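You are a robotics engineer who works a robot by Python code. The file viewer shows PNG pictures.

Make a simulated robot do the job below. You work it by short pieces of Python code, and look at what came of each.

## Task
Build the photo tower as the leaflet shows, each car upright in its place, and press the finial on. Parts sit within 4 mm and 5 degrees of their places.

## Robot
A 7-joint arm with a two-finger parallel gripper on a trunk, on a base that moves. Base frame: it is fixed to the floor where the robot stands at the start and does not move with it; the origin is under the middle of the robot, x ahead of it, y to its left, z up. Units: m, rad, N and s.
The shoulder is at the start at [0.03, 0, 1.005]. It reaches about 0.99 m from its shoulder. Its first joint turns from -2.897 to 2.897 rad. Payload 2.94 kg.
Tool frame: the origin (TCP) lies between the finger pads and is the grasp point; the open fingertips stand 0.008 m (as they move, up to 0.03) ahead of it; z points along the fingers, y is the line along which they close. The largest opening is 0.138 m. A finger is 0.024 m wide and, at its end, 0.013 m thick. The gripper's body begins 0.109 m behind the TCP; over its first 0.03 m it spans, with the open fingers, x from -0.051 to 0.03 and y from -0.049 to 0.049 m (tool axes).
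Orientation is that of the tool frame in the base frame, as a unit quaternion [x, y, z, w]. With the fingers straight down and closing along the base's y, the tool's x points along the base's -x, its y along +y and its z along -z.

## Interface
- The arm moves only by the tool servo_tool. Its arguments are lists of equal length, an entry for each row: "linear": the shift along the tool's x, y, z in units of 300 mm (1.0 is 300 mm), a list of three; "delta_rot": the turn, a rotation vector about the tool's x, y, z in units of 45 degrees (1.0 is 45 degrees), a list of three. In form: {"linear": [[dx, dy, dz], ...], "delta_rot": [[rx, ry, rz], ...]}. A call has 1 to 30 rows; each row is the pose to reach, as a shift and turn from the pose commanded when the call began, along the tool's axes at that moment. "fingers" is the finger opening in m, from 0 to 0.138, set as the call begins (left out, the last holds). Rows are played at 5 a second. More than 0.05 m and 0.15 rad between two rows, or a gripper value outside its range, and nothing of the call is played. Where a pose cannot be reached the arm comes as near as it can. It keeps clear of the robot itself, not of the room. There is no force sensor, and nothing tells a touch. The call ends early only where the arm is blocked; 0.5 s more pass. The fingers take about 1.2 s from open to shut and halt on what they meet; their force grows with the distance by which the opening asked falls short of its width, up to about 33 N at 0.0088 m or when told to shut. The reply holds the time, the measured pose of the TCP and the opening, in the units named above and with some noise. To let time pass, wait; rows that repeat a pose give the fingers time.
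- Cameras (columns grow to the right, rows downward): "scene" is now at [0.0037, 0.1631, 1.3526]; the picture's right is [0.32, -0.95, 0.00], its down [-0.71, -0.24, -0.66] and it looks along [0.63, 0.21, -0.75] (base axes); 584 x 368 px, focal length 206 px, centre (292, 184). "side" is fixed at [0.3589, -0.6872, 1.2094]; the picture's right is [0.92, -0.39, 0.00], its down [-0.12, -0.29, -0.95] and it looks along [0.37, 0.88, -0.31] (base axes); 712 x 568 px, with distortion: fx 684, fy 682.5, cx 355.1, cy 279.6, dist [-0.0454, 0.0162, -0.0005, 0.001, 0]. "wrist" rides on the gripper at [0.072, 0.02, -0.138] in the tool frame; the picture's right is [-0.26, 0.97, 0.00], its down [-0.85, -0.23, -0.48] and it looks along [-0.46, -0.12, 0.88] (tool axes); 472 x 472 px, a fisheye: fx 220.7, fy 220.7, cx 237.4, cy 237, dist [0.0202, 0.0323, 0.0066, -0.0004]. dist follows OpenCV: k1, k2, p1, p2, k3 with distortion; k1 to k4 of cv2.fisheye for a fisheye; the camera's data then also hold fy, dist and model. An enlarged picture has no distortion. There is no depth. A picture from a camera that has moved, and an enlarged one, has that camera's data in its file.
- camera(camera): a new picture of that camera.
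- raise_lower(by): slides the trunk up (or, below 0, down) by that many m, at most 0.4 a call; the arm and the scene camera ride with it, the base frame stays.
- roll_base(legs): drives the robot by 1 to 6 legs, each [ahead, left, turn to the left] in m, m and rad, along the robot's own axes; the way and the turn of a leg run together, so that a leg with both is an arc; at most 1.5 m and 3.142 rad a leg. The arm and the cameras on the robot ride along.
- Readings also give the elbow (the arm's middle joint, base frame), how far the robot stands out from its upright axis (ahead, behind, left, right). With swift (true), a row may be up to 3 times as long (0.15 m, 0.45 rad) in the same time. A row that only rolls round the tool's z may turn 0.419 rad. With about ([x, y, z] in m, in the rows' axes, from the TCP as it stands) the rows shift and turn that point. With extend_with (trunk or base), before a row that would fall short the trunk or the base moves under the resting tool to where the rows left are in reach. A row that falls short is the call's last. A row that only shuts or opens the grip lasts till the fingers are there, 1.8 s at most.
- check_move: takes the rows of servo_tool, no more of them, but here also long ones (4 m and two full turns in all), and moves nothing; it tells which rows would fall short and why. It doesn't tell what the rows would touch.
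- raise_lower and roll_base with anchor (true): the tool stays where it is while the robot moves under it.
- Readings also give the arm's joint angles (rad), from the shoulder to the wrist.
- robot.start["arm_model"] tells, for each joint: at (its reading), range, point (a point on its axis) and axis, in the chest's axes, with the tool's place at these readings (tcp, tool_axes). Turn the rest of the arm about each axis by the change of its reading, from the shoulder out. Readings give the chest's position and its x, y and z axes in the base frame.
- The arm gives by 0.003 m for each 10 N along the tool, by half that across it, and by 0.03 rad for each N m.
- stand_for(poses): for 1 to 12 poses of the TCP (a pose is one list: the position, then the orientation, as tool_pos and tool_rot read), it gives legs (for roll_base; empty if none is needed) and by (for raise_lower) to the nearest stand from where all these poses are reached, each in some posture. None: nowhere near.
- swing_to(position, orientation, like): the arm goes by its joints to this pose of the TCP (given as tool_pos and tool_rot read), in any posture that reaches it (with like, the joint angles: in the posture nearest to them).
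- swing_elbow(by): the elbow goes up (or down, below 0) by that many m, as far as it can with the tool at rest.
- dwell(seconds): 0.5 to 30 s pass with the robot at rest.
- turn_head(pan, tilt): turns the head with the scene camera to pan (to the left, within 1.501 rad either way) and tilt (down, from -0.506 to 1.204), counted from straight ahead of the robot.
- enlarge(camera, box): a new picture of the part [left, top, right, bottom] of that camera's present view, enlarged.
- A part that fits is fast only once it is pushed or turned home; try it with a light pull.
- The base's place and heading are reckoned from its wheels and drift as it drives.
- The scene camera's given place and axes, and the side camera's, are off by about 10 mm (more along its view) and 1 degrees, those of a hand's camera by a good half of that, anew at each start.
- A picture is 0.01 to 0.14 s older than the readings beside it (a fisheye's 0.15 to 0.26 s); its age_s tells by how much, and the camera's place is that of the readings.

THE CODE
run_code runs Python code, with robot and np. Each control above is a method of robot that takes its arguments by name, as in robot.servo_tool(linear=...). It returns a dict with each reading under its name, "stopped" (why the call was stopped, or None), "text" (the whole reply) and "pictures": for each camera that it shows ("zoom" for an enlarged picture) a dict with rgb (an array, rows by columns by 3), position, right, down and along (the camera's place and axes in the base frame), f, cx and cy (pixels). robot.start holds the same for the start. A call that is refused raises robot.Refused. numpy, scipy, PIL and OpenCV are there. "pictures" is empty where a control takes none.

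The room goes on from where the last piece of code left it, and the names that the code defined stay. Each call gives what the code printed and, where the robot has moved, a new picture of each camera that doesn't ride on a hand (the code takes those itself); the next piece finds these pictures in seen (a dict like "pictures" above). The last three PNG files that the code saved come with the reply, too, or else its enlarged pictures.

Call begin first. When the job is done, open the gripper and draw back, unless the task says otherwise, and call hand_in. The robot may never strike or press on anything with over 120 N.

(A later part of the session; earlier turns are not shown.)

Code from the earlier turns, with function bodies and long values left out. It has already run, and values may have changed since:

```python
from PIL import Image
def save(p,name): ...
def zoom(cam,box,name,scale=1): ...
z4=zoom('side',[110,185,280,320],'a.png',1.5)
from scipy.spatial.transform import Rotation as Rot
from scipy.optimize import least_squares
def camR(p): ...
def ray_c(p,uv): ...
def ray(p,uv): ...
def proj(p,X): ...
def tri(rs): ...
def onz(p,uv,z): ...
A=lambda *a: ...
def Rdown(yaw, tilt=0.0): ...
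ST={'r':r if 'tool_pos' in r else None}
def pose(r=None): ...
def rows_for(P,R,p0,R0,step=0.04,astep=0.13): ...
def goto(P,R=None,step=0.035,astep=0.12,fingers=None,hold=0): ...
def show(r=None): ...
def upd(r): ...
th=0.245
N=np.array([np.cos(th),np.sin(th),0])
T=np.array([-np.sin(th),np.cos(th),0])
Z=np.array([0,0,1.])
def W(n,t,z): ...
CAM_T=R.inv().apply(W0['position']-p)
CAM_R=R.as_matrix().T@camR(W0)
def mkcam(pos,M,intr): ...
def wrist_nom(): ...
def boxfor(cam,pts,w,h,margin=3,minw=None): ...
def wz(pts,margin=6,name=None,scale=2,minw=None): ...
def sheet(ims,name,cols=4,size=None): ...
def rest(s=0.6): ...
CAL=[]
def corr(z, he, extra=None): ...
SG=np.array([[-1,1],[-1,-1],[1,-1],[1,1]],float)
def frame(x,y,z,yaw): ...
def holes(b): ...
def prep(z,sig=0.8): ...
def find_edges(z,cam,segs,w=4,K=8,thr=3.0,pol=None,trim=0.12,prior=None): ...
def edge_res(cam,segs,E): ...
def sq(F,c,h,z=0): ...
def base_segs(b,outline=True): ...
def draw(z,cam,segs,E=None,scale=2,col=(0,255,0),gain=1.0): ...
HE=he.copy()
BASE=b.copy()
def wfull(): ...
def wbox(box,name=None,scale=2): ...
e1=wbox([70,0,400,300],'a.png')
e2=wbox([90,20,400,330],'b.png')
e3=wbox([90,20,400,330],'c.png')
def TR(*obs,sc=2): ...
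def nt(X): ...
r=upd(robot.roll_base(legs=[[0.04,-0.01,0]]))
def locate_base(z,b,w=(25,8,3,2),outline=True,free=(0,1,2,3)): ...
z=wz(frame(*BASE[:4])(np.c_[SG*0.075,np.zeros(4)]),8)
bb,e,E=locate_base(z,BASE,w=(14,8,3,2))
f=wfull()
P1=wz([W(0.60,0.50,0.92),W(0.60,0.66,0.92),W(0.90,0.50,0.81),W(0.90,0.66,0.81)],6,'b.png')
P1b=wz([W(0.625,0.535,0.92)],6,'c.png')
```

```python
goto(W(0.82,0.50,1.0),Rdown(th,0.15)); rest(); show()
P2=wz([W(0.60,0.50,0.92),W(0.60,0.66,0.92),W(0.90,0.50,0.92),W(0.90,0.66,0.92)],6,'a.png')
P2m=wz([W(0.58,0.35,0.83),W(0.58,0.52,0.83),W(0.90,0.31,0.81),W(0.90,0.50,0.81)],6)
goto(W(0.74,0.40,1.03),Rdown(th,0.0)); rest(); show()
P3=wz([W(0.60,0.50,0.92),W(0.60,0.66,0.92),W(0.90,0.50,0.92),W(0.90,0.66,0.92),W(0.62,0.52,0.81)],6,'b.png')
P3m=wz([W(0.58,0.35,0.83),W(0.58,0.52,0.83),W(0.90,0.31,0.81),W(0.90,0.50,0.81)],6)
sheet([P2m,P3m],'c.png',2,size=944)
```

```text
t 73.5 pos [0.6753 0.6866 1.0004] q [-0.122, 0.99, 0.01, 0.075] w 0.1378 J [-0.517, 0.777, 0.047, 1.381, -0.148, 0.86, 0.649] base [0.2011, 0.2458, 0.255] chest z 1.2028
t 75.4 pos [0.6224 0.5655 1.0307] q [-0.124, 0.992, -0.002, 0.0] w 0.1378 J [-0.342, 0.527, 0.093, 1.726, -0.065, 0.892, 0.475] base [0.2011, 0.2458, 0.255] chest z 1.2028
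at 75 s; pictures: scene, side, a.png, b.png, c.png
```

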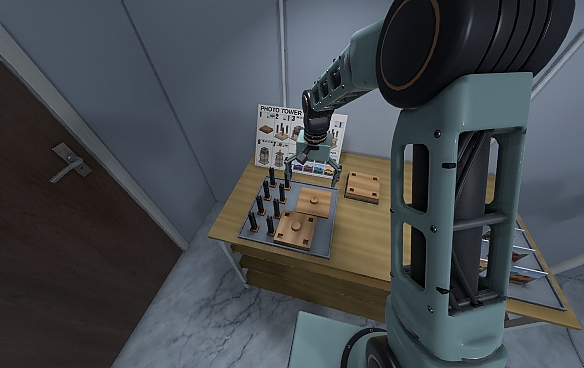

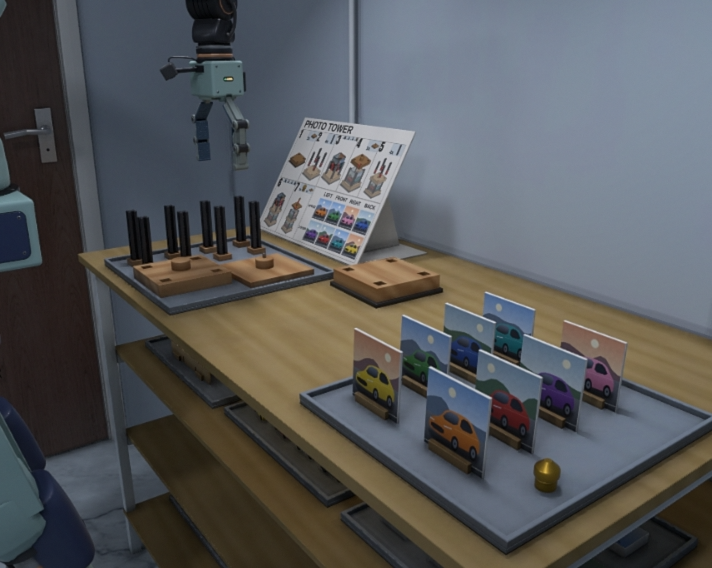

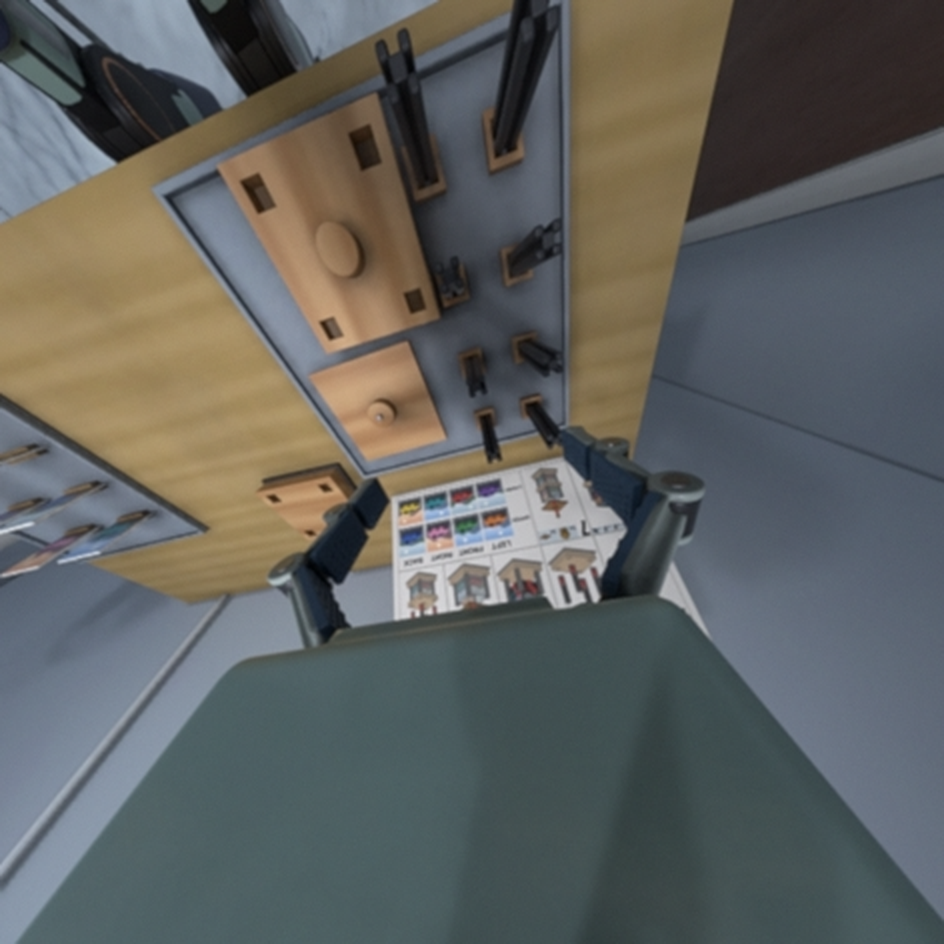

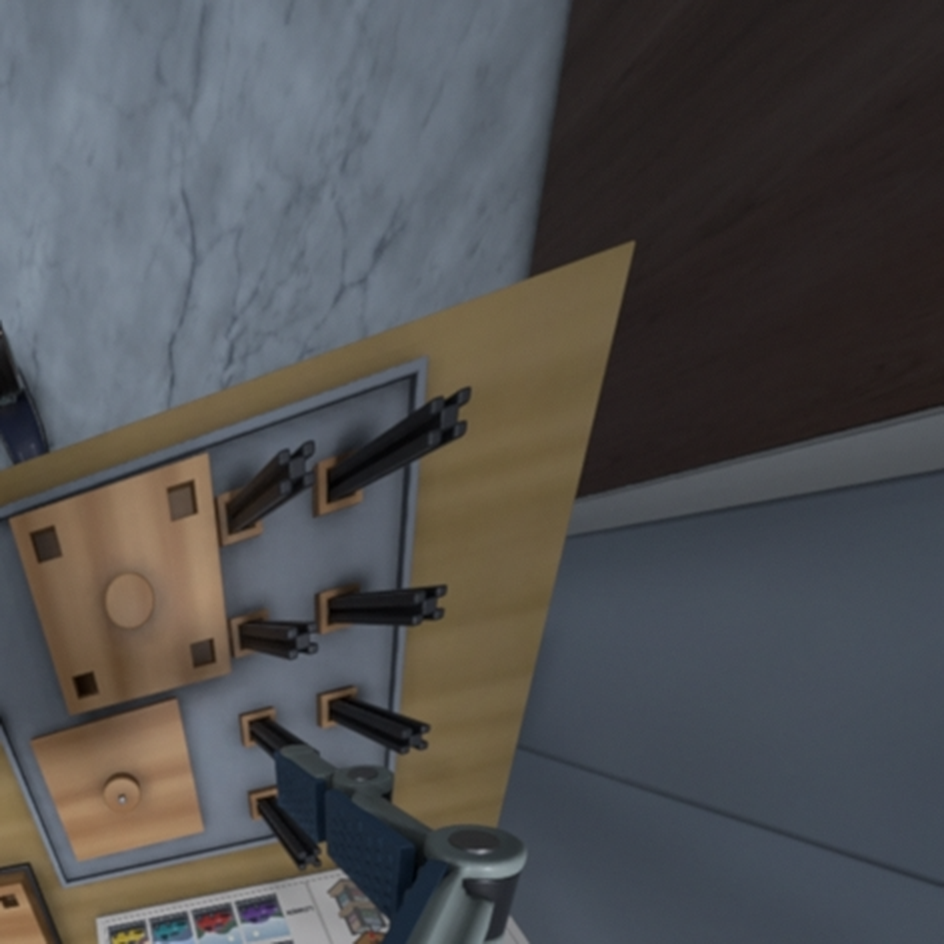

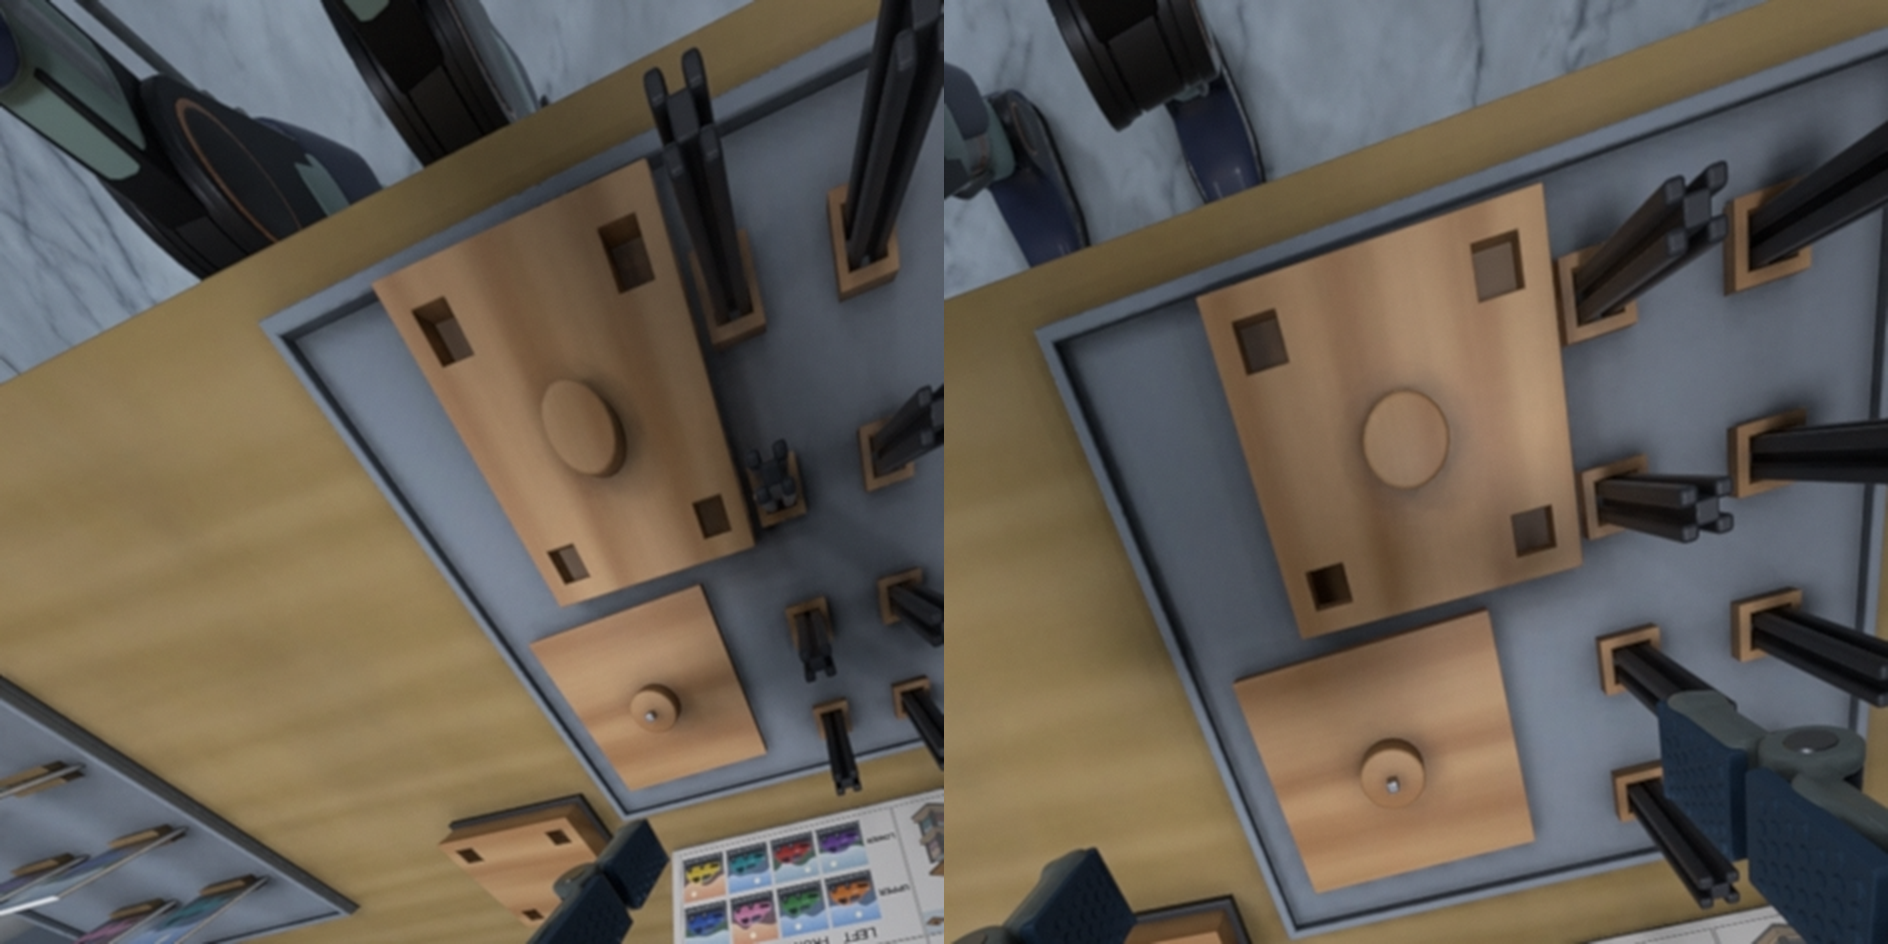

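```python
obs={'R0':[(P1,(259,401)),(P1b,(367,634)),(P3,(298,466)),(P3m,(1698-944,210)),(P2m,(683,115))],
'L0':[(P1,(510,322)),(P3,(449,417))],
'R1':[(P1,(342,661)),(P3,(303,640)),(P3m,(1707-944,510)),(P2m,(770,477))],
'L1':[(P1,(551,604)),(P3,(428,606)),(P2,(552,240))],
'R2':[(P1,(400,851)),(P2,(476,387)),(P2m,(818,664))],
'L2':[(P1,(582,811)),(P3,(414,739)),(P2,(555,362))],
'R3':[(P3,(310,859)),(P2,(492,456)),(P3m,(1719-944,889)),(P2m,(848,786))],
'rodA':[(P1b,(295,587)),(P3m,(1673-944,186))],'rodB':[(P1b,(406,551)),(P3m,(1717-944,174))],'rodC':[(P1b,(443,677)),(P3m,(1718-944,229))],'rodD':[(P1b,(335,710)),(P3m,(1677-944,240))],
'hold0BL':[(P1b,(579,684)),(P3m,(1638-944,321)),(P2m,(766,324))],
'hold0BR':[(P1b,(391,737)),(P3m,(1565-944,342)),(P2m,(714,345))],
'midFL':[(P1b,(211,356)),(P3m,(1542-944,184)),(P2m,(645,158))],'midFR':[(P3m,(1197-944,297)),(P2m,(373,287))],'midBR':[(P3m,(1302-944,638)),(P2m,(560,605)),(P1,(33,720))],'midBL':[(P3m,(1582-944,565)),(P2m,(753,547)),(P1,(309,652))],
'knob':[(P3m,(1406-944,439)),(P2m,(579,428)),(P1,(94,542))],
'roofFL':[(P3m,(1487-944,610)),(P2m,(699,587)),(P1,(231,686))],'roofBL':[(P3m,(1535-944,840)),(P2m,(766,751)),(P1,(316,899))],'roofFR':[(P3m,(1234-944,683)),(P2m,(530,645))],'roofBR':[(P3m,(1318-944,893)),(P2m,(633,789))],
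'pin':[(P3m,(1393-944,786)),(P2m,(651,717)),(P1,(143,862))],
'trayFR':[(P3m,(1035-944,329)),(P2m,(260,323))],'trayFRin':[(P3m,(1074-944,352)),(P2m,(303,346))]}
PT={}
for k,o in obs.items():
    X,e=TR(*o); PT[k]=X; print(k,nt(X),e)
```

```text
R0 [0.6286 0.5241 0.9224] [0.8, 0.76, 0.67, 1.43, 0.87]
L0 [0.6291 0.5944 0.9203] [0.84, 0.84]
R1 [0.7084 0.5236 0.9205] [1.46, 0.64, 0.88, 1.51]
L1 [0.7086 0.5945 0.9189] [1.47, 1.44, 1.38]
R2 [0.7879 0.5226 0.9182] [1.01, 0.79, 0.23]
L2 [0.7868 0.5927 0.9215] [0.34, 1.83, 1.94]
R3 [0.8645 0.521  0.925 ] [0.18, 1.64, 0.17, 1.57]
rodA [0.6222 0.5185 0.9199] [0.34, 0.34]
rodB [0.6226 0.5303 0.9201] [0.71, 0.71]
rodC [0.6345 0.5302 0.9197] [0.91, 0.91]
rodD [0.6342 0.5186 0.9202] [0.67, 0.67]
hold0BL [0.6435 0.5386 0.8224] [0.67, 0.85, 0.56]
hold0BR [0.6425 0.5092 0.8189] [0.29, 0.66, 0.45]
midFL [0.5923 0.5036 0.8352] [0.97, 1.41, 0.83]
midFR [0.5911 0.3658 0.8373] [0.08, 0.08]
midBR [0.7273 0.3631 0.835 ] [1.63, 1.31, 1.01]
midBL [0.7306 0.5002 0.8361] [0.98, 0.66, 0.8]
knob [0.6589 0.433  0.8484] [1.64, 1.51, 1.58]
roofFL [0.7425 0.4547 0.8193] [0.91, 1.37, 1.23]
roofBL [0.8779 0.4565 0.8233] [2.14, 1.22, 0.94]
roofFR [0.7432 0.319  0.8248] [0.31, 0.31]
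roofBR [0.8811 0.3202 0.8223] [1.65, 1.65]
pin [0.8117 0.3865 0.8472] [1.35, 0.37, 1.01]
trayFR [0.5784 0.2924 0.8198] [0.6, 0.6]
trayFRin [0.5898 0.3047 0.8197] [0.95, 0.95]
at 75 s; pictures: none, as the robot has not moved
```

```python
thb=BASE[3]
def TF(b=None):
    b=BASE if b is None else b; return frame(*b[:4])
def toT(X,b=None):
    b=BASE if b is None else b; return Rot.from_euler('z',-b[3]).apply(np.array(X)-b[:3])
def Tw(n,t,z): return TF()([n,t,z])[0]
goto(W(0.80,0.25,1.08),Rdown(thb,0.35),fingers=0.04)
R=Rdown(thb,np.radians(20)); P=Tw(0.0495,-0.0495,0.11)
for i in range(5):
    goto(P,R); p,Rm=pose(); print('err mm',(toT(p)-toT(P))*1000,'rot mrad',(Rm*R.inv()).as_rotvec()*1000, ST['r']['t'])
for i in range(4):
    rest(0.5); p,Rm=pose(); print('rest',(toT(p)-toT(P))*1000,(Rm*R.inv()).as_rotvec()*1000)
def shift(dW,rvW=(0,0,0),n=1,hold=0,fingers=None,about=None):
    p0,R0=pose(); d=R0.inv().apply(dW); rv=R0.inv().apply(rvW); fr=[(i+1)/n for i in range(n)]+[1]*hold
    kw={} if fingers is None else {'fingers':fingers}
    if about is not None: kw['about']=list(R0.inv().apply(np.array(about)-p0))
    return upd(robot.servo_tool(linear=[list(d*f/0.3) for f in fr],delta_rot=[list(rv*f/(np.pi/4)) for f in fr],**kw))
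RT=Rot.from_euler('z',thb)
bp=TF()(np.c_[SG*0.075,np.zeros(4)])
for d in [(0,0,0),(0.3,0,0),(0.3,0,0),(0.3,0,0),(-0.3,0,0),(-0.6,0,0),(0,0.3,0),(0,0.3,0),(0,-0.6,0),(0,0,-2),(0,0,-2),(0,0,-5),(0,0,-10),(0,0,-10),(0,0,29)]:
    shift(RT.apply(np.array(d)/1000),n=2); rest(0.5); p,Rm=pose(); z=wz(bp,4); bb,e,E=locate_base(z,BASE,w=(6,2))
    print(d,'read',np.round((toT(p)-toT(P))*1000,2),'vis',np.round((toT(p,bb)-toT(P))*1000,2),np.round((Rm*R.inv()).as_rotvec()*1000,1),round(e,2))
Image.fromarray(draw(z,corr(z,HE),base_segs(bb),E)).save('a.png')
```

```text
err mm [-0.0364 -2.085  -0.7183] rot mrad [ 7.5628  2.669  -7.7988] 78.9
err mm [-0.9904  1.8735  0.5817] rot mrad [-2.1256 -0.602   2.7354] 79.6
err mm [-0.0622 -0.1435 -0.3183] rot mrad [-2.1256 -0.602   2.7354] 80.1
err mm [-0.141  -0.0261 -0.4183] rot mrad [-2.1256 -0.602   2.7354] 80.4
err mm [-0.141  -0.0261 -0.5183] rot mrad [-4.1284 -2.7768 -7.7939] 80.8
rest [-0.141  -0.0261 -0.4183] [-4.1284 -2.7768 -7.7939]
rest [-0.141  -0.0261 -0.4183] [-4.1284 -2.7768 -7.7939]
rest [-0.141  -0.0261 -0.5183] [-4.1284 -2.7768 -7.7939]
rest [-0.141  -0.0261 -0.5183] [-4.1284 -2.7768 -7.7939]
(0, 0, 0) read [-0.14 -0.03 -0.52] vis [ 0.54 -1.14 -1.31] [-4.1 -2.8 -7.8] 0.1
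(0.3, 0, 0) read [-0.31 -0.91  1.18] vis [ 0.12 -2.42 -0.1 ] [-4.1 -2.8 -7.8] 0.09
(0.3, 0, 0) read [-0.31 -0.91  1.18] vis [ 0.11 -2.4  -0.12] [-4.1 -2.8 -7.8] 0.1
(0.3, 0, 0) read [ 0.26 -1.63  0.68] vis [ 1.75 -2.81  0.29] [-4.1 -2.8 -7.8] 0.12
(-0.3, 0, 0) read [-0.14 -1.05  0.68] vis [-0.16 -1.33  0.78] [-4.1 -2.8 -7.8] 0.09
(-0.6, 0, 0) read [-0.16 -1.14  0.68] vis [-0.18 -1.46  0.76] [-4.1 -2.8 -7.8] 0.09
(0, 0.3, 0) read [-0.77 -1.13  0.48] vis [ 0.83 -1.41  0.59] [-4.1 -2.8 -7.8] 0.09
(0, 0.3, 0) read [ 0.19 -0.4   0.78] vis [ 0.79 -0.86  1.01] [-4.1 -2.8 -7.8] 0.11
(0, -0.6, 0) read [ 0.45 -0.65  1.38] vis [ 0.79 -1.82  2.07] [-4.1 -2.8 -7.8] 0.09
(0, 0, -2) read [-0.29 -1.32 -1.92] vis [ 0.22 -1.19 -1.72] [-4.1 -2.8 -7.8] 0.1
(0, 0, -2) read [ 0.88 -0.53 -3.82] vis [ 2.78 -1.52 -3.02] [-4.1 -2.8 -7.8] 0.12
(0, 0, -5) read [ 1.37 -1.14 -6.92] vis [ 1.53 -1.16 -7.48] [-4.1 -2.8 -7.8] 0.11
(0, 0, -10) read [ -0.67  -1.15 -19.82] vis [ -0.53  -1.34 -19.8 ] [-4.1 -2.8 -7.8] 0.13
(0, 0, -10) read [  0.86  -0.63 -28.72] vis [  1.98  -1.46 -28.34] [-4.1 -2.8 -7.8] 0.12
(0, 0, 29) read [-0.74 -1.54  1.68] vis [-0.07 -1.15  1.64] [-4.1 -2.8 -7.8] 0.11
at 101 s; pictures: scene, side, a.png
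```

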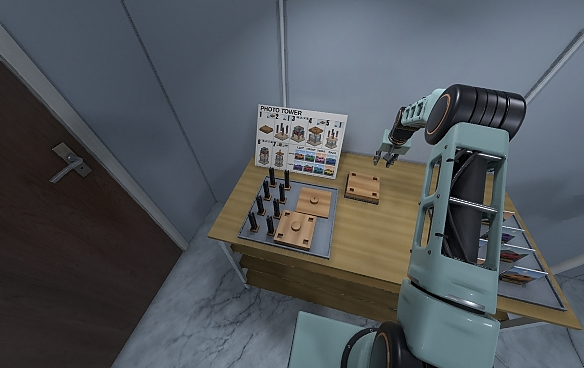

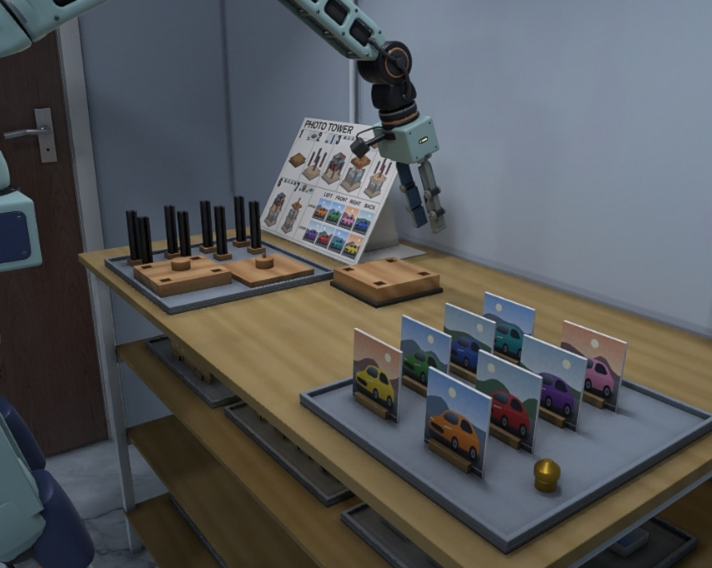

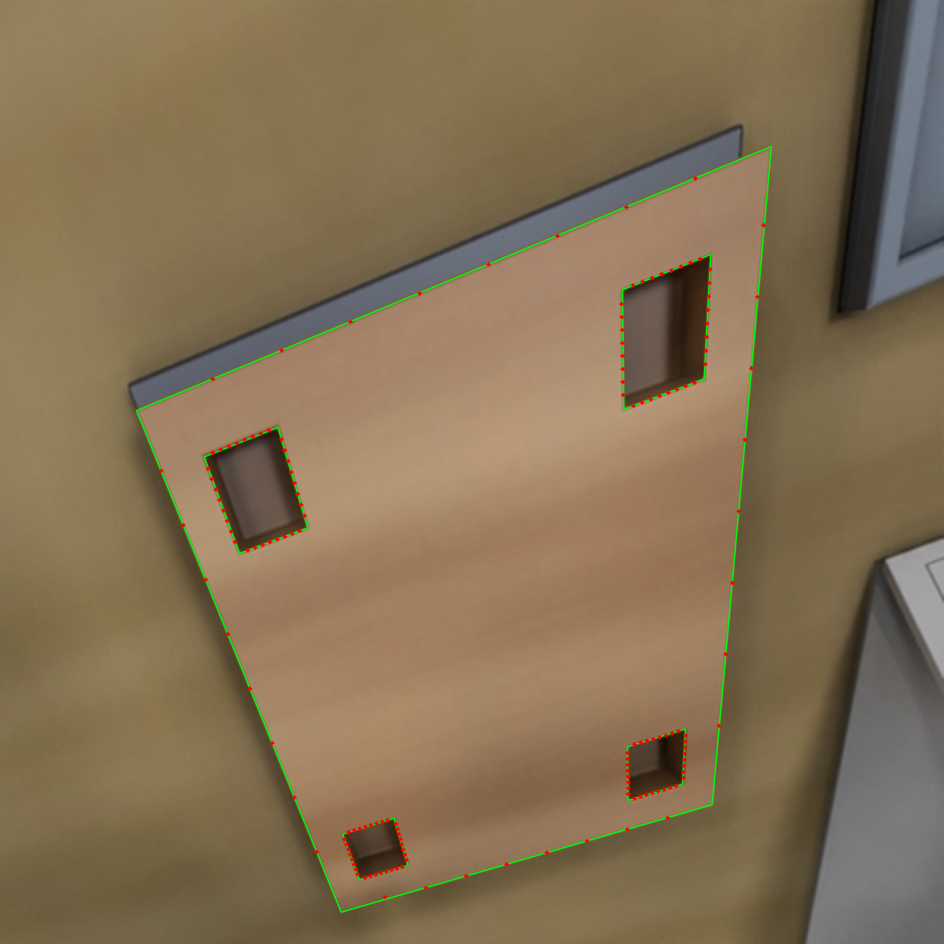

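```python
def campose(z,segs,w=(6,2),ex0=None,he=None):
    ex=np.zeros(6) if ex0 is None else ex0.copy(); he=HE if he is None else he
    for ww in w:
        E=find_edges(z,corr(z,he,ex),segs,w=ww)
        s=least_squares(lambda x: edge_res(corr(z,he,x),segs,E),ex,x_scale=0.001,loss='soft_l1',f_scale=0.3); ex=s.x
    return ex,np.median(np.abs(s.fun)),E
def tool_from_cam(c):
    # tool pose from a (corrected) camera pose
    Mc=CAM_R@Rot.from_rotvec(HE[3:]).as_matrix(); tc=CAM_T+CAM_R@HE[:3]
    Rt=camR(c)@Mc.T; return np.array(c['position'])-Rt@tc, Rot.from_matrix(Rt)
cum=np.zeros(3); LOG=[]
for d in [(0,0,0)]*3+[(0,0,-1)]*8+[(0,0,-0.2)]*6+[(1,0,0)]*4+[(-1,0,0)]*4+[(0,0,0)]*2:
    cum+=d
    shift(RT.apply(np.array(d)/1000),n=1); r=rest(0.5); p,Rm=pose(); z=wz(bp,4); ex,e,E=campose(z,base_segs(BASE))
    pr,Rr=tool_from_cam(corr(z,HE)); pv,Rv=tool_from_cam(corr(z,HE,ex))
    LOG.append((cum.copy(),p,pv))
    print(d,'rd',np.round((toT(p)-toT(P))*1000-cum,2),'vis',np.round((toT(pv)-toT(P))*1000-cum,2),'rr',np.round((Rr*R.inv()).as_rotvec()*1000,1),'rv',np.round((Rv*R.inv()).as_rotvec()*1000,1),r['joint angles'],r['chest position'])
```

```text
(0, 0, 0) rd [-0.84 -1.52  1.58] vis [-1.08 -2.08  1.16] rr [ 0.3  1.1 -9. ] rv [-2.4  1.3 -9.3] [0.138, 0.984, 0.054, 1.199, -0.058, 0.609, -0.005] [0.1985, 0.2449, 1.2028]
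(0, 0, 0) rd [-0.84 -1.52  1.58] vis [-1.04 -2.09  1.17] rr [ 0.3  1.  -9. ] rv [-2.4  1.4 -9.3] [0.138, 0.984, 0.054, 1.199, -0.058, 0.609, -0.005] [0.1985, 0.2449, 1.2028]
(0, 0, 0) rd [-0.84 -1.52  1.58] vis [-1.06 -2.08  1.16] rr [ 0.3  1.1 -9. ] rv [-2.4  1.3 -9.3] [0.138, 0.984, 0.054, 1.199, -0.058, 0.609, -0.005] [0.1985, 0.2449, 1.2028]
(0, 0, -1) rd [ 0.61 -1.4   0.88] vis [-1.04 -2.09  1.18] rr [-2.1 -0.1 -9. ] rv [-2.5  1.3 -9.3] [0.138, 0.984, 0.054, 1.199, -0.058, 0.607, -0.005] [0.1985, 0.2449, 1.2028]
(0, 0, -1) rd [ 0.96 -1.67  0.68] vis [-1.   -2.13  1.16] rr [-1.7  1.4 -9.7] rv [-2.2  1.5 -9.4] [0.138, 0.986, 0.054, 1.199, -0.058, 0.606, -0.005] [0.1985, 0.2449, 1.2028]
(0, 0, -1) rd [ 0.08 -1.5   0.48] vis [-0.98 -2.06  1.17] rr [-1.5  0.3 -9.4] rv [-2.4  1.4 -9.3] [0.138, 0.988, 0.054, 1.199, -0.058, 0.604, -0.005] [0.1985, 0.2449, 1.2028]
(0, 0, -1) rd [-0.84 -2.03  1.38] vis [-0.97 -2.05  1.2 ] rr [ 0.9 -0.6 -8.8] rv [-2.4  1.4 -9.3] [0.138, 0.99, 0.054, 1.199, -0.058, 0.602, -0.005] [0.1985, 0.2449, 1.2028]
(0, 0, -1) rd [ 0.34 -2.26  1.08] vis [-0.98 -2.06  1.2 ] rr [-1.5  2.3 -9.4] rv [-2.4  1.4 -9.3] [0.138, 0.991, 0.054, 1.199, -0.058, 0.602, -0.005] [0.1985, 0.2449, 1.2028]
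(0, 0, -1) rd [-0.39 -1.81  0.08] vis [-1.02 -2.01  1.24] rr [-2.1 -0.5 -8.5] rv [-2.2  1.2 -9.3] [0.138, 0.993, 0.054, 1.199, -0.058, 0.6, -0.005] [0.1985, 0.2449, 1.2028]
(0, 0, -1) rd [-0.   -0.87  1.78] vis [-0.37 -0.88  2.13] rr [-1.4 -0.1 -9. ] rv [-1.8  1.7 -9.3] [0.136, 0.995, 0.052, 1.196, -0.058, 0.602, -0.002] [0.1985, 0.2449, 1.2028]
(0, 0, -1) rd [-0.21 -1.95  0.98] vis [-1.27 -1.22  1.16] rr [ -2.7   0.4 -11.4] rv [-1.8  1.5 -9.3] [0.136, 0.995, 0.052, 1.201, -0.058, 0.595, -0.003] [0.1985, 0.2449, 1.2028]
(0, 0, -0.2) rd [-0.21 -1.95  1.18] vis [-1.3  -1.18  1.34] rr [ -2.7   0.5 -11.4] rv [-1.9  1.8 -9.3] [0.136, 0.995, 0.052, 1.201, -0.058, 0.595, -0.003] [0.1985, 0.2449, 1.2028]
(0, 0, -0.2) rd [-0.21 -1.95  1.38] vis [-1.29 -1.18  1.55] rr [ -2.7   0.5 -11.4] rv [-2.   1.8 -9.3] [0.136, 0.995, 0.052, 1.201, -0.058, 0.595, -0.003] [0.1985, 0.2449, 1.2028]
(0, 0, -0.2) rd [-0.21 -1.95  1.58] vis [-1.29 -1.2   1.74] rr [ -2.7   0.5 -11.4] rv [-1.7  1.8 -9.3] [0.136, 0.995, 0.052, 1.201, -0.058, 0.595, -0.003] [0.1985, 0.2449, 1.2028]
(0, 0, -0.2) rd [-0.21 -1.95  1.78] vis [-1.3  -1.19  1.94] rr [ -2.7   0.5 -11.4] rv [-1.8  1.8 -9.3] [0.136, 0.995, 0.052, 1.201, -0.058, 0.595, -0.003] [0.1985, 0.2449, 1.2028]
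(0, 0, -0.2) rd [-0.21 -1.95  1.98] vis [-1.3  -1.19  2.14] rr [ -2.7   0.5 -11.4] rv [-1.9  1.7 -9.3] [0.136, 0.995, 0.052, 1.201, -0.058, 0.595, -0.003] [0.1985, 0.2449, 1.2028]
(0, 0, -0.2) rd [-0.21 -1.95  2.18] vis [-1.29 -1.19  2.33] rr [ -2.7   0.5 -11.4] rv [-1.8  1.8 -9.3] [0.136, 0.995, 0.052, 1.201, -0.058, 0.595, -0.003] [0.1985, 0.2449, 1.2028]
(1, 0, 0) rd [-1.   -2.4   1.18] vis [-1.96 -2.11  1.29] rr [-1.4  0.9 -8.8] rv [-1.8  1.7 -9.3] [0.138, 0.998, 0.054, 1.197, -0.058, 0.595, -0.005] [0.1985, 0.2449, 1.2028]
(1, 0, 0) rd [-1.27 -1.83  2.38] vis [-2.04 -1.71  1.36] rr [-0.5  1.4 -9.2] rv [-2.2  1.4 -9.3] [0.138, 1.0, 0.054, 1.192, -0.058, 0.599, -0.003] [0.1985, 0.2449, 1.2028]
(1, 0, 0) rd [-1.65 -1.24  1.48] vis [-2.18 -1.37  2.36] rr [-0.4  0.6 -8.6] rv [-2.   1.5 -9.3] [0.136, 1.002, 0.054, 1.187, -0.058, 0.602, -0.003] [0.1985, 0.2449, 1.2028]
(1, 0, 0) rd [-1.79  0.02  2.48] vis [-2.29 -1.01  2.29] rr [-0.9  1.  -9.2] rv [-2.1  1.4 -9.2] [0.136, 1.005, 0.052, 1.182, -0.058, 0.606, -0.003] [0.1985, 0.2449, 1.2028]
(-1, 0, 0) rd [-0.73 -0.7   2.08] vis [-1.58 -0.12  2.38] rr [-0.7  0.5 -7.1] rv [-2.4  1.2 -9.4] [0.134, 1.004, 0.052, 1.185, -0.058, 0.604, -0.002] [0.1985, 0.2449, 1.2028]
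(-1, 0, 0) rd [-0.08  0.08  1.98] vis [-1.54 -0.44  2.42] rr [ -1.4   2.1 -10.6] rv [-1.9  1.  -9.2] [0.134, 1.0, 0.052, 1.19, -0.058, 0.6, -0.002] [0.1985, 0.2449, 1.2028]
(-1, 0, 0) rd [-0.47 -0.77  2.28] vis [-1.46 -0.74  2.44] rr [-1.  -1.4 -9.7] rv [-1.9  1.1 -9.3] [0.134, 0.998, 0.052, 1.196, -0.058, 0.599, -0.002] [0.1985, 0.2449, 1.2028]
(-1, 0, 0) rd [0.68 0.02 1.98] vis [-1.   -0.77  1.56] rr [-2.1  0.6 -9.2] rv [-2.   1.5 -9.3] [0.134, 0.998, 0.052, 1.199, -0.058, 0.595, -0.002] [0.1985, 0.2449, 1.2028]
(0, 0, 0) rd [0.68 0.02 1.98] vis [-1.03 -0.79  1.57] rr [-2.1  0.6 -9.2] rv [-2.   1.5 -9.3] [0.136, 0.998, 0.052, 1.199, -0.058, 0.595, -0.002] [0.1985, 0.2449, 1.2028]
(0, 0, 0) rd [0.68 0.02 1.98] vis [-1.02 -0.76  1.59] rr [-2.1  0.6 -9.2] rv [-2.1  1.5 -9.3] [0.136, 0.998, 0.052, 1.199, -0.058, 0.595, -0.002] [0.1985, 0.2449, 1.2028]
at 126 s; pictures: scene, side, 292_zoom.png, 295_zoom.png, 298_zoom.png
```

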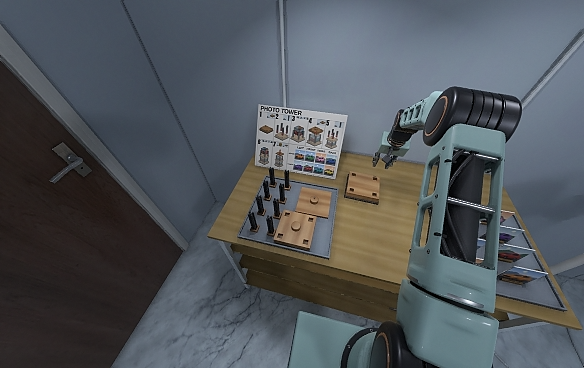

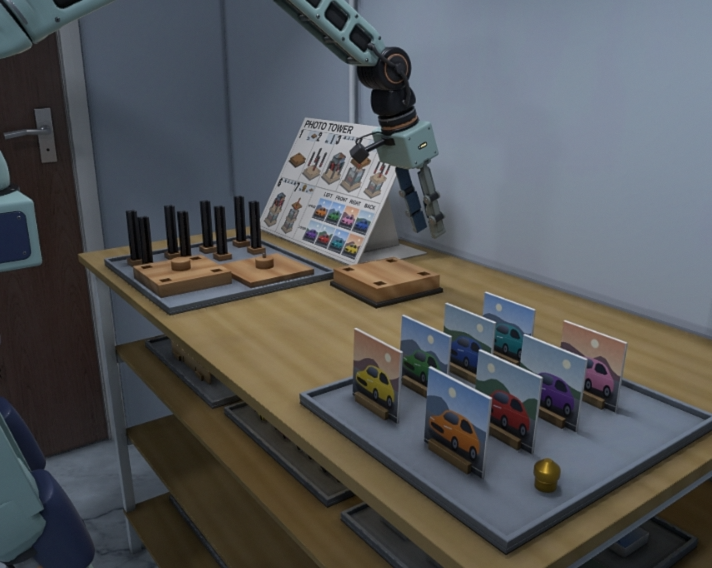

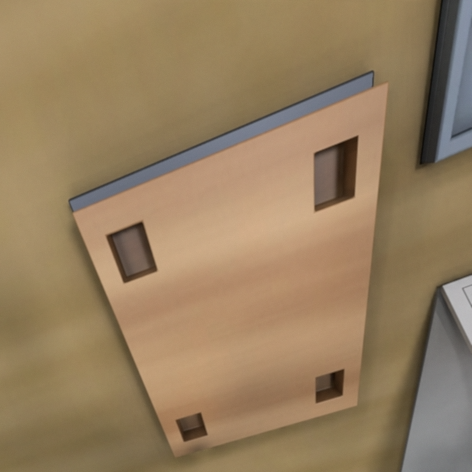

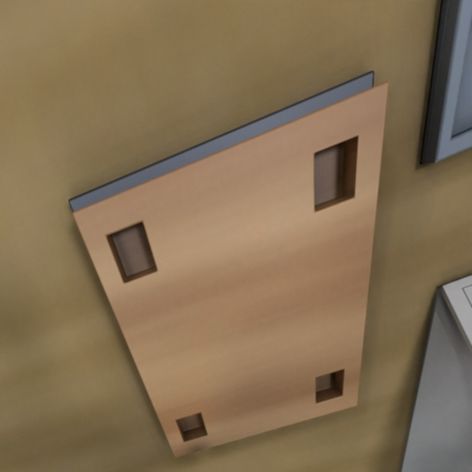

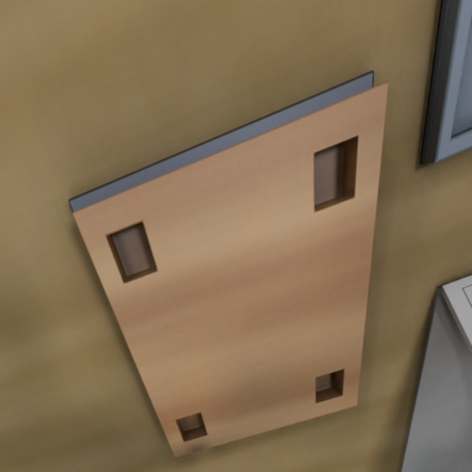

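```python
def blank(): Image.new('RGB',(8,8)).save('z.png')
def vispose():
    z=wz(bp,4); ex,e,E=campose(z,base_segs(BASE)); return tool_from_cam(corr(z,HE,ex))
pv0,Rv0=vispose(); cum=np.zeros(3); last=np.zeros(3)
for d in [(0,0.5,0)]*10+[(-0.5,0,0)]*10+[(0,0,0.5)]*8+[(0,0,3)]*3+[(0,0,-3)]*3:
    cum+=d
    shift(RT.apply(np.array(d)/1000),n=1); r=rest(0.5); pv,Rv=vispose(); v=(toT(pv)-toT(pv0))*1000
    print(d,'step',np.round(v-last,2),'err',np.round(v-cum,2),'base-frame pos',np.round(pv*1000,2),np.round((Rv*R.inv()).as_rotvec()*1000,1)); last=v
blank()
```

```text
(0, 0.5, 0) step [-0.29  0.93  0.07] err [-0.29  0.43  0.07] base-frame pos [936.2  364.69 937.61] [-2.2  1.3 -9.3]
(0, 0.5, 0) step [ 0.   -0.03 -0.08] err [-0.29 -0.1  -0.01] base-frame pos [936.21 364.67 937.52] [-1.9  1.4 -9.3]
(0, 0.5, 0) step [-0.02  0.02  0.05] err [-0.31 -0.58  0.03] base-frame pos [936.19 364.69 937.57] [-2.3  1.2 -9.3]
(0, 0.5, 0) step [-0.3   0.92  0.04] err [-0.61 -0.16  0.07] base-frame pos [935.71 365.53 937.61] [-2.4  1.4 -9.5]
(0, 0.5, 0) step [-0.3   0.96  0.03] err [-0.9   0.3   0.11] base-frame pos [935.24 366.41 937.64] [-1.9  1.2 -9.3]
(0, 0.5, 0) step [-0.    0.01 -0.07] err [-0.91 -0.19  0.04] base-frame pos [935.23 366.42 937.58] [-1.8  1.3 -9.2]
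(0, 0.5, 0) step [1.22 1.28 0.2 ] err [0.32 0.59 0.24] base-frame pos [936.19 367.91 937.78] [-2.4  1.1 -9.4]
(0, 0.5, 0) step [ 0.01 -0.    0.05] err [0.33 0.09 0.29] base-frame pos [936.2  367.91 937.83] [-2.3  1.  -9.4]
(0, 0.5, 0) step [-0.01  0.   -0.01] err [ 0.32 -0.41  0.29] base-frame pos [936.19 367.91 937.83] [-2.4  1.  -9.3]
(0, 0.5, 0) step [-0.26  0.92 -0.01] err [0.06 0.01 0.28] base-frame pos [935.76 368.77 937.82] [-2.4  1.3 -9.4]
(-0.5, 0, 0) step [-0.96 -0.29  0.11] err [-0.4  -0.28  0.39] base-frame pos [934.87 368.3  937.93] [-2.5  1.1 -9.4]
(-0.5, 0, 0) step [-0.01  0.02 -0.08] err [ 0.09 -0.25  0.31] base-frame pos [934.85 368.32 937.85] [-2.5  1.2 -9.4]
(-0.5, 0, 0) step [-0.98 -0.42 -1.06] err [-0.39 -0.68 -0.75] base-frame pos [933.98 367.72 936.79] [-2.1  1.4 -9.4]
(-0.5, 0, 0) step [-0.73  0.26  1.34] err [-0.62 -0.42  0.59] base-frame pos [933.21 367.83 938.13] [-2.1  0.7 -9.4]
(-0.5, 0, 0) step [-0.26  1.   -0.01] err [-0.38  0.58  0.59] base-frame pos [932.76 368.76 938.13] [-2.4  0.8 -9.3]
(-0.5, 0, 0) step [-0.95 -0.38  0.04] err [-0.83  0.2   0.63] base-frame pos [931.9  368.2  938.17] [-2.1  1.  -9.4]
(-0.5, 0, 0) step [-0.01  0.07 -0.02] err [-0.35  0.27  0.6 ] base-frame pos [931.88 368.26 938.14] [-2.2  0.8 -9.3]
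(-0.5, 0, 0) step [-0.95 -0.41  0.05] err [-0.8  -0.14  0.66] base-frame pos [931.02 367.68 938.19] [-2.2  1.  -9.4]
(-0.5, 0, 0) step [-0.95 -0.3  -0.07] err [-1.24 -0.44  0.58] base-frame pos [930.15 367.2  938.12] [-2.1  1.3 -9.3]
(-0.5, 0, 0) step [ 0.01  0.04 -0.02] err [-0.74 -0.41  0.56] base-frame pos [930.15 367.24 938.1 ] [-2.1  1.3 -9.3]
(0, 0, 0.5) step [-0.02  0.03  0.01] err [-0.76 -0.38  0.07] base-frame pos [930.12 367.26 938.11] [-2.2  1.2 -9.3]
(0, 0, 0.5) step [ 0.   -0.03  1.06] err [-0.76 -0.41  0.63] base-frame pos [930.13 367.23 939.17] [-2.3  1.  -9.4]
(0, 0, 0.5) step [ 0.02 -0.03  0.91] err [-0.74 -0.44  1.05] base-frame pos [930.15 367.2  940.09] [-1.8  1.2 -9.3]
(0, 0, 0.5) step [-0.01  0.03 -0.02] err [-0.75 -0.42  0.53] base-frame pos [930.14 367.22 940.07] [-1.8  1.2 -9.3]
(0, 0, 0.5) step [0.02 0.   1.03] err [-0.73 -0.42  1.06] base-frame pos [930.16 367.23 941.1 ] [-2.2  1.2 -9.4]
(0, 0, 0.5) step [-0.    0.01 -0.01] err [-0.73 -0.41  0.55] base-frame pos [930.15 367.24 941.09] [-2.3  1.2 -9.4]
(0, 0, 0.5) step [ 0.   -0.   -0.01] err [-0.73 -0.41  0.04] base-frame pos [930.16 367.23 941.08] [-2.2  1.2 -9.3]
(0, 0, 0.5) step [-0.    0.01  0.01] err [-0.73 -0.4  -0.45] base-frame pos [930.15 367.24 941.09] [-2.2  1.2 -9.3]
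(0, 0, 3) step [ 0.14 -0.1   4.  ] err [-0.59 -0.5   0.55] base-frame pos [930.31 367.17 945.09] [-2.2  0.8 -9.4]
(0, 0, 3) step [-0.99 -0.35  2.44] err [-1.58 -0.85 -0.01] base-frame pos [929.4  366.64 947.52] [-2.1  1.  -9.4]
(0, 0, 3) step [1.11 0.22 3.76] err [-0.47 -0.63  0.75] base-frame pos [930.45 367.07 951.29] [-2.4  0.6 -9.5]
(0, 0, -3) step [ 0.04 -0.02 -3.17] err [-0.43 -0.65  0.58] base-frame pos [930.5  367.06 948.12] [-2.1  0.9 -9.4]
(0, 0, -3) step [ 0.03  0.01 -3.04] err [-0.4  -0.64  0.55] base-frame pos [930.52 367.07 945.09] [-2.6  1.2 -9.4]
(0, 0, -3) step [-0.02 -0.06 -3.94] err [-0.42 -0.7  -0.39] base-frame pos [930.52 367.01 941.15] [-2.3  1.1 -9.4]
at 157 s; pictures: scene, side, z.png
```

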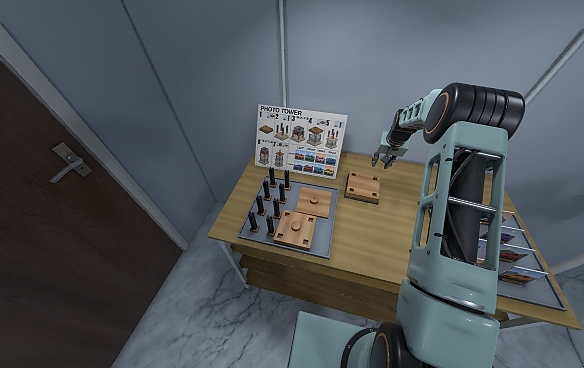

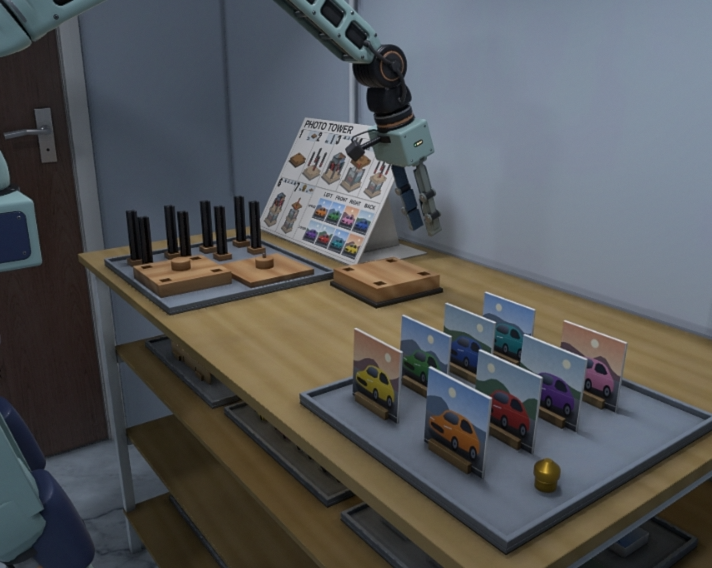

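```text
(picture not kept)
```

```python
D0=robot.camera(camera='side')['pictures']['side']
SHE=np.zeros(6)
def sz(pts,margin=4,name=None,scale=1.5,minw=None):
    b=boxfor(corr(D0,SHE),pts,712,568,margin,minw)
    z=robot.enlarge(camera='side',box=b)['pictures']['zoom']; z['cam']='side'
    if name: Image.fromarray(z['rgb']).resize((int(712*scale),int(568*scale)),Image.LANCZOS).save(name)
    return z
zs=robot.enlarge(camera='side',box=[325,225,445,320])['pictures']['zoom']
F=TF(); cs=F(np.c_[SG*BASE[6],np.zeros(4)])
uv=np.array([(75,394),(463,572),(1021,447),(612,288)])/1.5
pts2=[(z4,PT['midFL'],A(146,515)/1.5),(z4,PT['midFR'],A(309,631)/1.5),(z4,PT['R0'],A(211,206)/1.5)]
s=least_squares(lambda x: np.r_[(proj(corr(zs,x),cs)-uv).ravel(),np.concatenate([(proj(corr(z,x),X)[0]-u)*0.3 for z,X,u in pts2])],np.zeros(6),x_scale=0.001); print(s.x*1000,s.fun)
SHE=s.x.copy()
for ww in (4,2):
    E=find_edges(zs,corr(zs,SHE),base_segs(BASE),w=ww,K=12)
    s=least_squares(lambda x: edge_res(corr(zs,x),base_segs(BASE),E),SHE,x_scale=0.001,loss='soft_l1',f_scale=0.3); SHE=s.x; print(SHE*1000,np.median(np.abs(s.fun)))
for z,X,u in pts2: print(proj(corr(z,SHE),X)[0]-u)
print('base side height', toT(tri([ray(corr(zs,SHE),A(463,693)/1.5),(cs[1],Z)])[0]), 'table',toT(tri([ray(corr(zs,SHE),A(455,748)/1.5),(F([-0.074,-0.074,0])[0],Z)])[0]))
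# hole depth from calibration picture 7
for u,g in (((1632-944,328),(1,1)),):
    o,d=ray(corr(CAL[7],HE),A(*u)/2); print('hole floor corner',toT(tri([(o,d),(F([-0.0495+0.0094,0.0495+0.0094,0])[0],Z)])[0]))
o,d=ray(corr(CAL[7],HE),A(1098-944,471)/2); print(toT(tri([(o,d),(F([-0.0495+0.0094,-0.0495-0.0094,0])[0],Z)])[0]))
goto(Tw(-0.03,-0.03,0.12),Rdown(thb+np.pi/2+0.2),fingers=0.018); rest(); show()
p,R_=pose()
g1=sz([p+[0,0,0.11],p-[0,0,0.04]],4,'a.png')
g2=wz([p+R_.apply(v) for v in ([0,0.04,-0.03],[0,-0.04,-0.03],[0,0,0.04])],6,'b.png')
```

```text
[ 8.6436 -6.3858  6.5654 -1.5439 -9.7879  4.8228] [ 0.3418  1.0543 -0.5848  0.6718  0.8972 -1.1459 -0.8104 -0.0117  0.2887 -0.4127  0.6245 -2.3195 -0.2851  0.0233]
[ 5.8849 -6.8229  8.4987 -2.2839 -7.2964  0.1089] 0.20021424995631998
[ 5.7766 -6.6835  8.9355 -2.1662 -7.1889  0.1802] 0.19896444460350082
[-2.4491 -7.0045]
[ -0.8479 -12.5992]
[-3.3369 -5.9134]
base side height [-0.0697 -0.07   -0.0246] table [-0.074  -0.074  -0.0338]
hole floor corner [-0.0393  0.058  -0.0221]
[-0.0405 -0.0592 -0.0143]
t 161.0 pos [0.8585 0.3669 0.9562] q [0.832, -0.555, 0.0, -0.002] w 0.0178 J [0.323, 1.04, 0.485, 1.105, -0.466, 1.1, -1.543] base [0.2011, 0.2458, 0.255] chest z 1.2032
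at 161 s; pictures: scene, side, a.png, b.png
```

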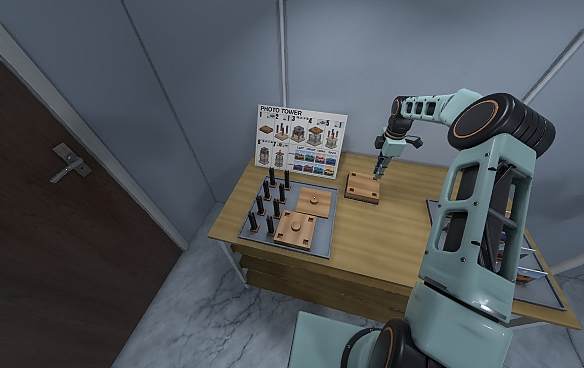

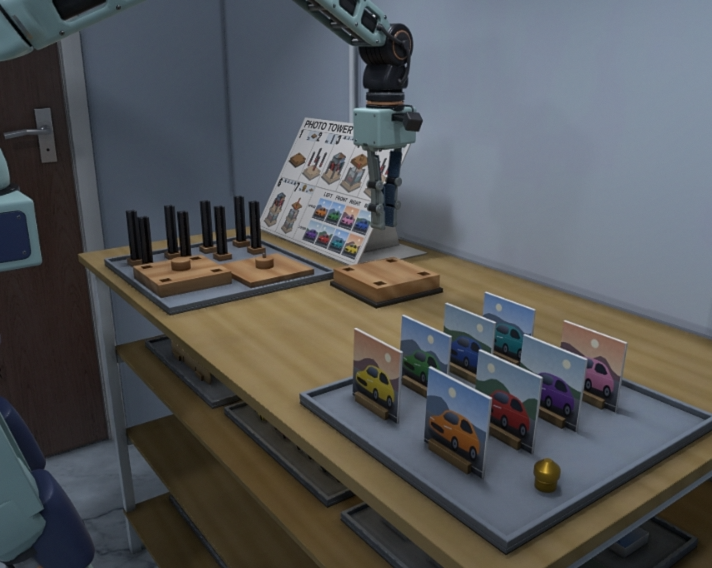

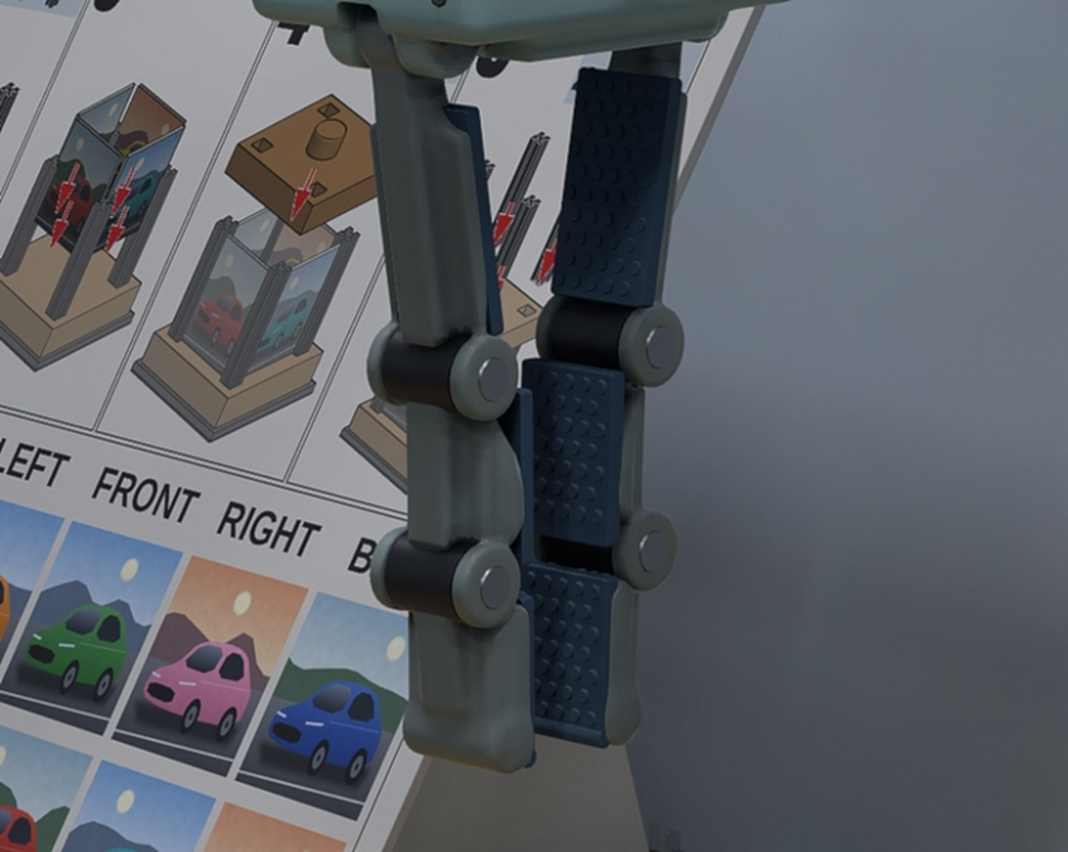

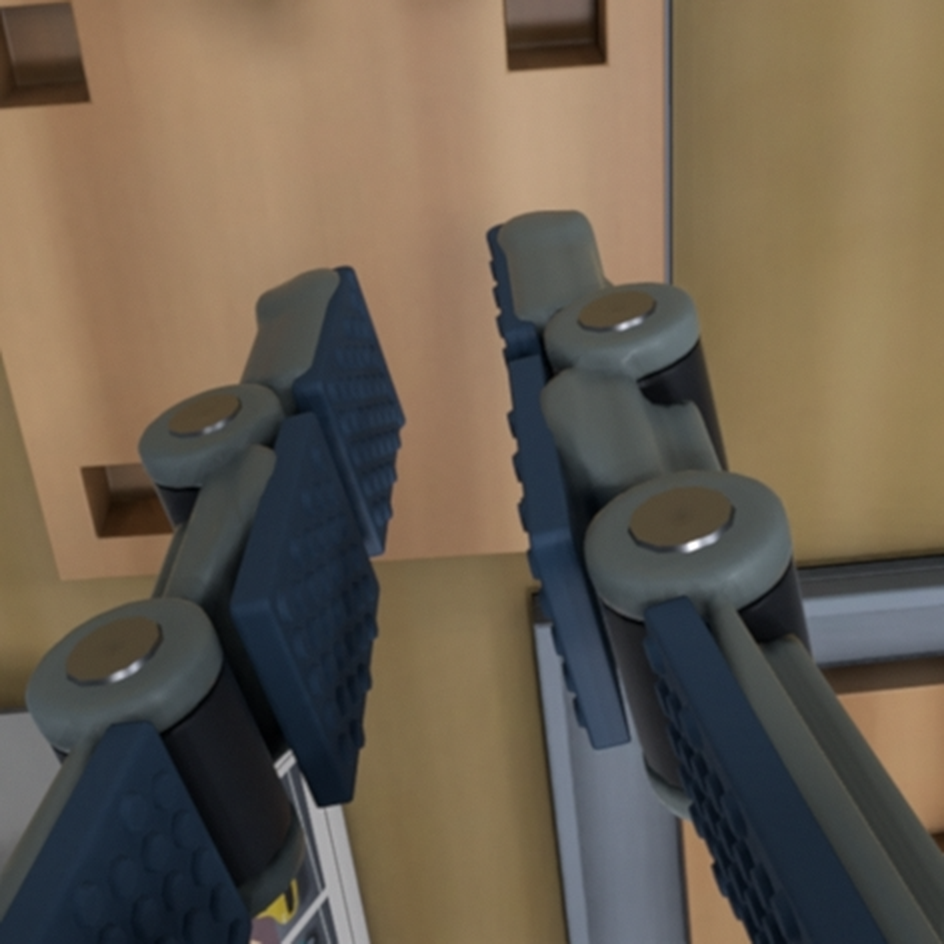

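```python
ex,e,E=campose(wz(bp,4),base_segs(BASE)); print(ex*1000,e)
cw=corr(g2,HE,ex); cs_=corr(g1,SHE); pv,Rv=tool_from_cam(cw)
def pad(y,z0=-0.005,z1=0.029): 
    Q=pv+Rv.apply([[0.012,y,z0],[-0.012,y,z0],[-0.012,y,z1],[0.012,y,z1]]); return [(Q[i],Q[(i+1)%4]) for i in range(4)]
S=pad(0.009)+pad(-0.009)
sheet([draw(g1,cs_,S,scale=1.66),draw(g2,cw,S)],'a.png',2)
for k,(a,b_) in {'tip+x,-y':((606,746),(354,267)),'root+x,-y':((613,575),(298,383)),'tip-x,-y':((535,730),(403,420)),'tip+x,+y':((535,762),(488,232))}.items():
    X,e=tri([ray(cs_,A(*a)/1.5),ray(cw,A(*b_)/2)]); print(k,Rv.inv().apply(X-pv)*1000,e)
```

```text
[-1.8242 -1.3003 -0.8821 -0.1511  0.4118  0.2044] 0.20873071466381088
tip+x,-y [10.7889 -8.3129 25.9378] [0.64, 0.64]
root+x,-y [ 10.9763 -11.1893  -7.2922] [0.59, 0.59]
tip-x,-y [-11.1572  -9.5447  26.1057] [2.23, 2.23]
tip+x,+y [10.0296 10.0956 26.2024] [0.17, 0.17]
at 161 s; pictures: none, as the robot has not moved
```

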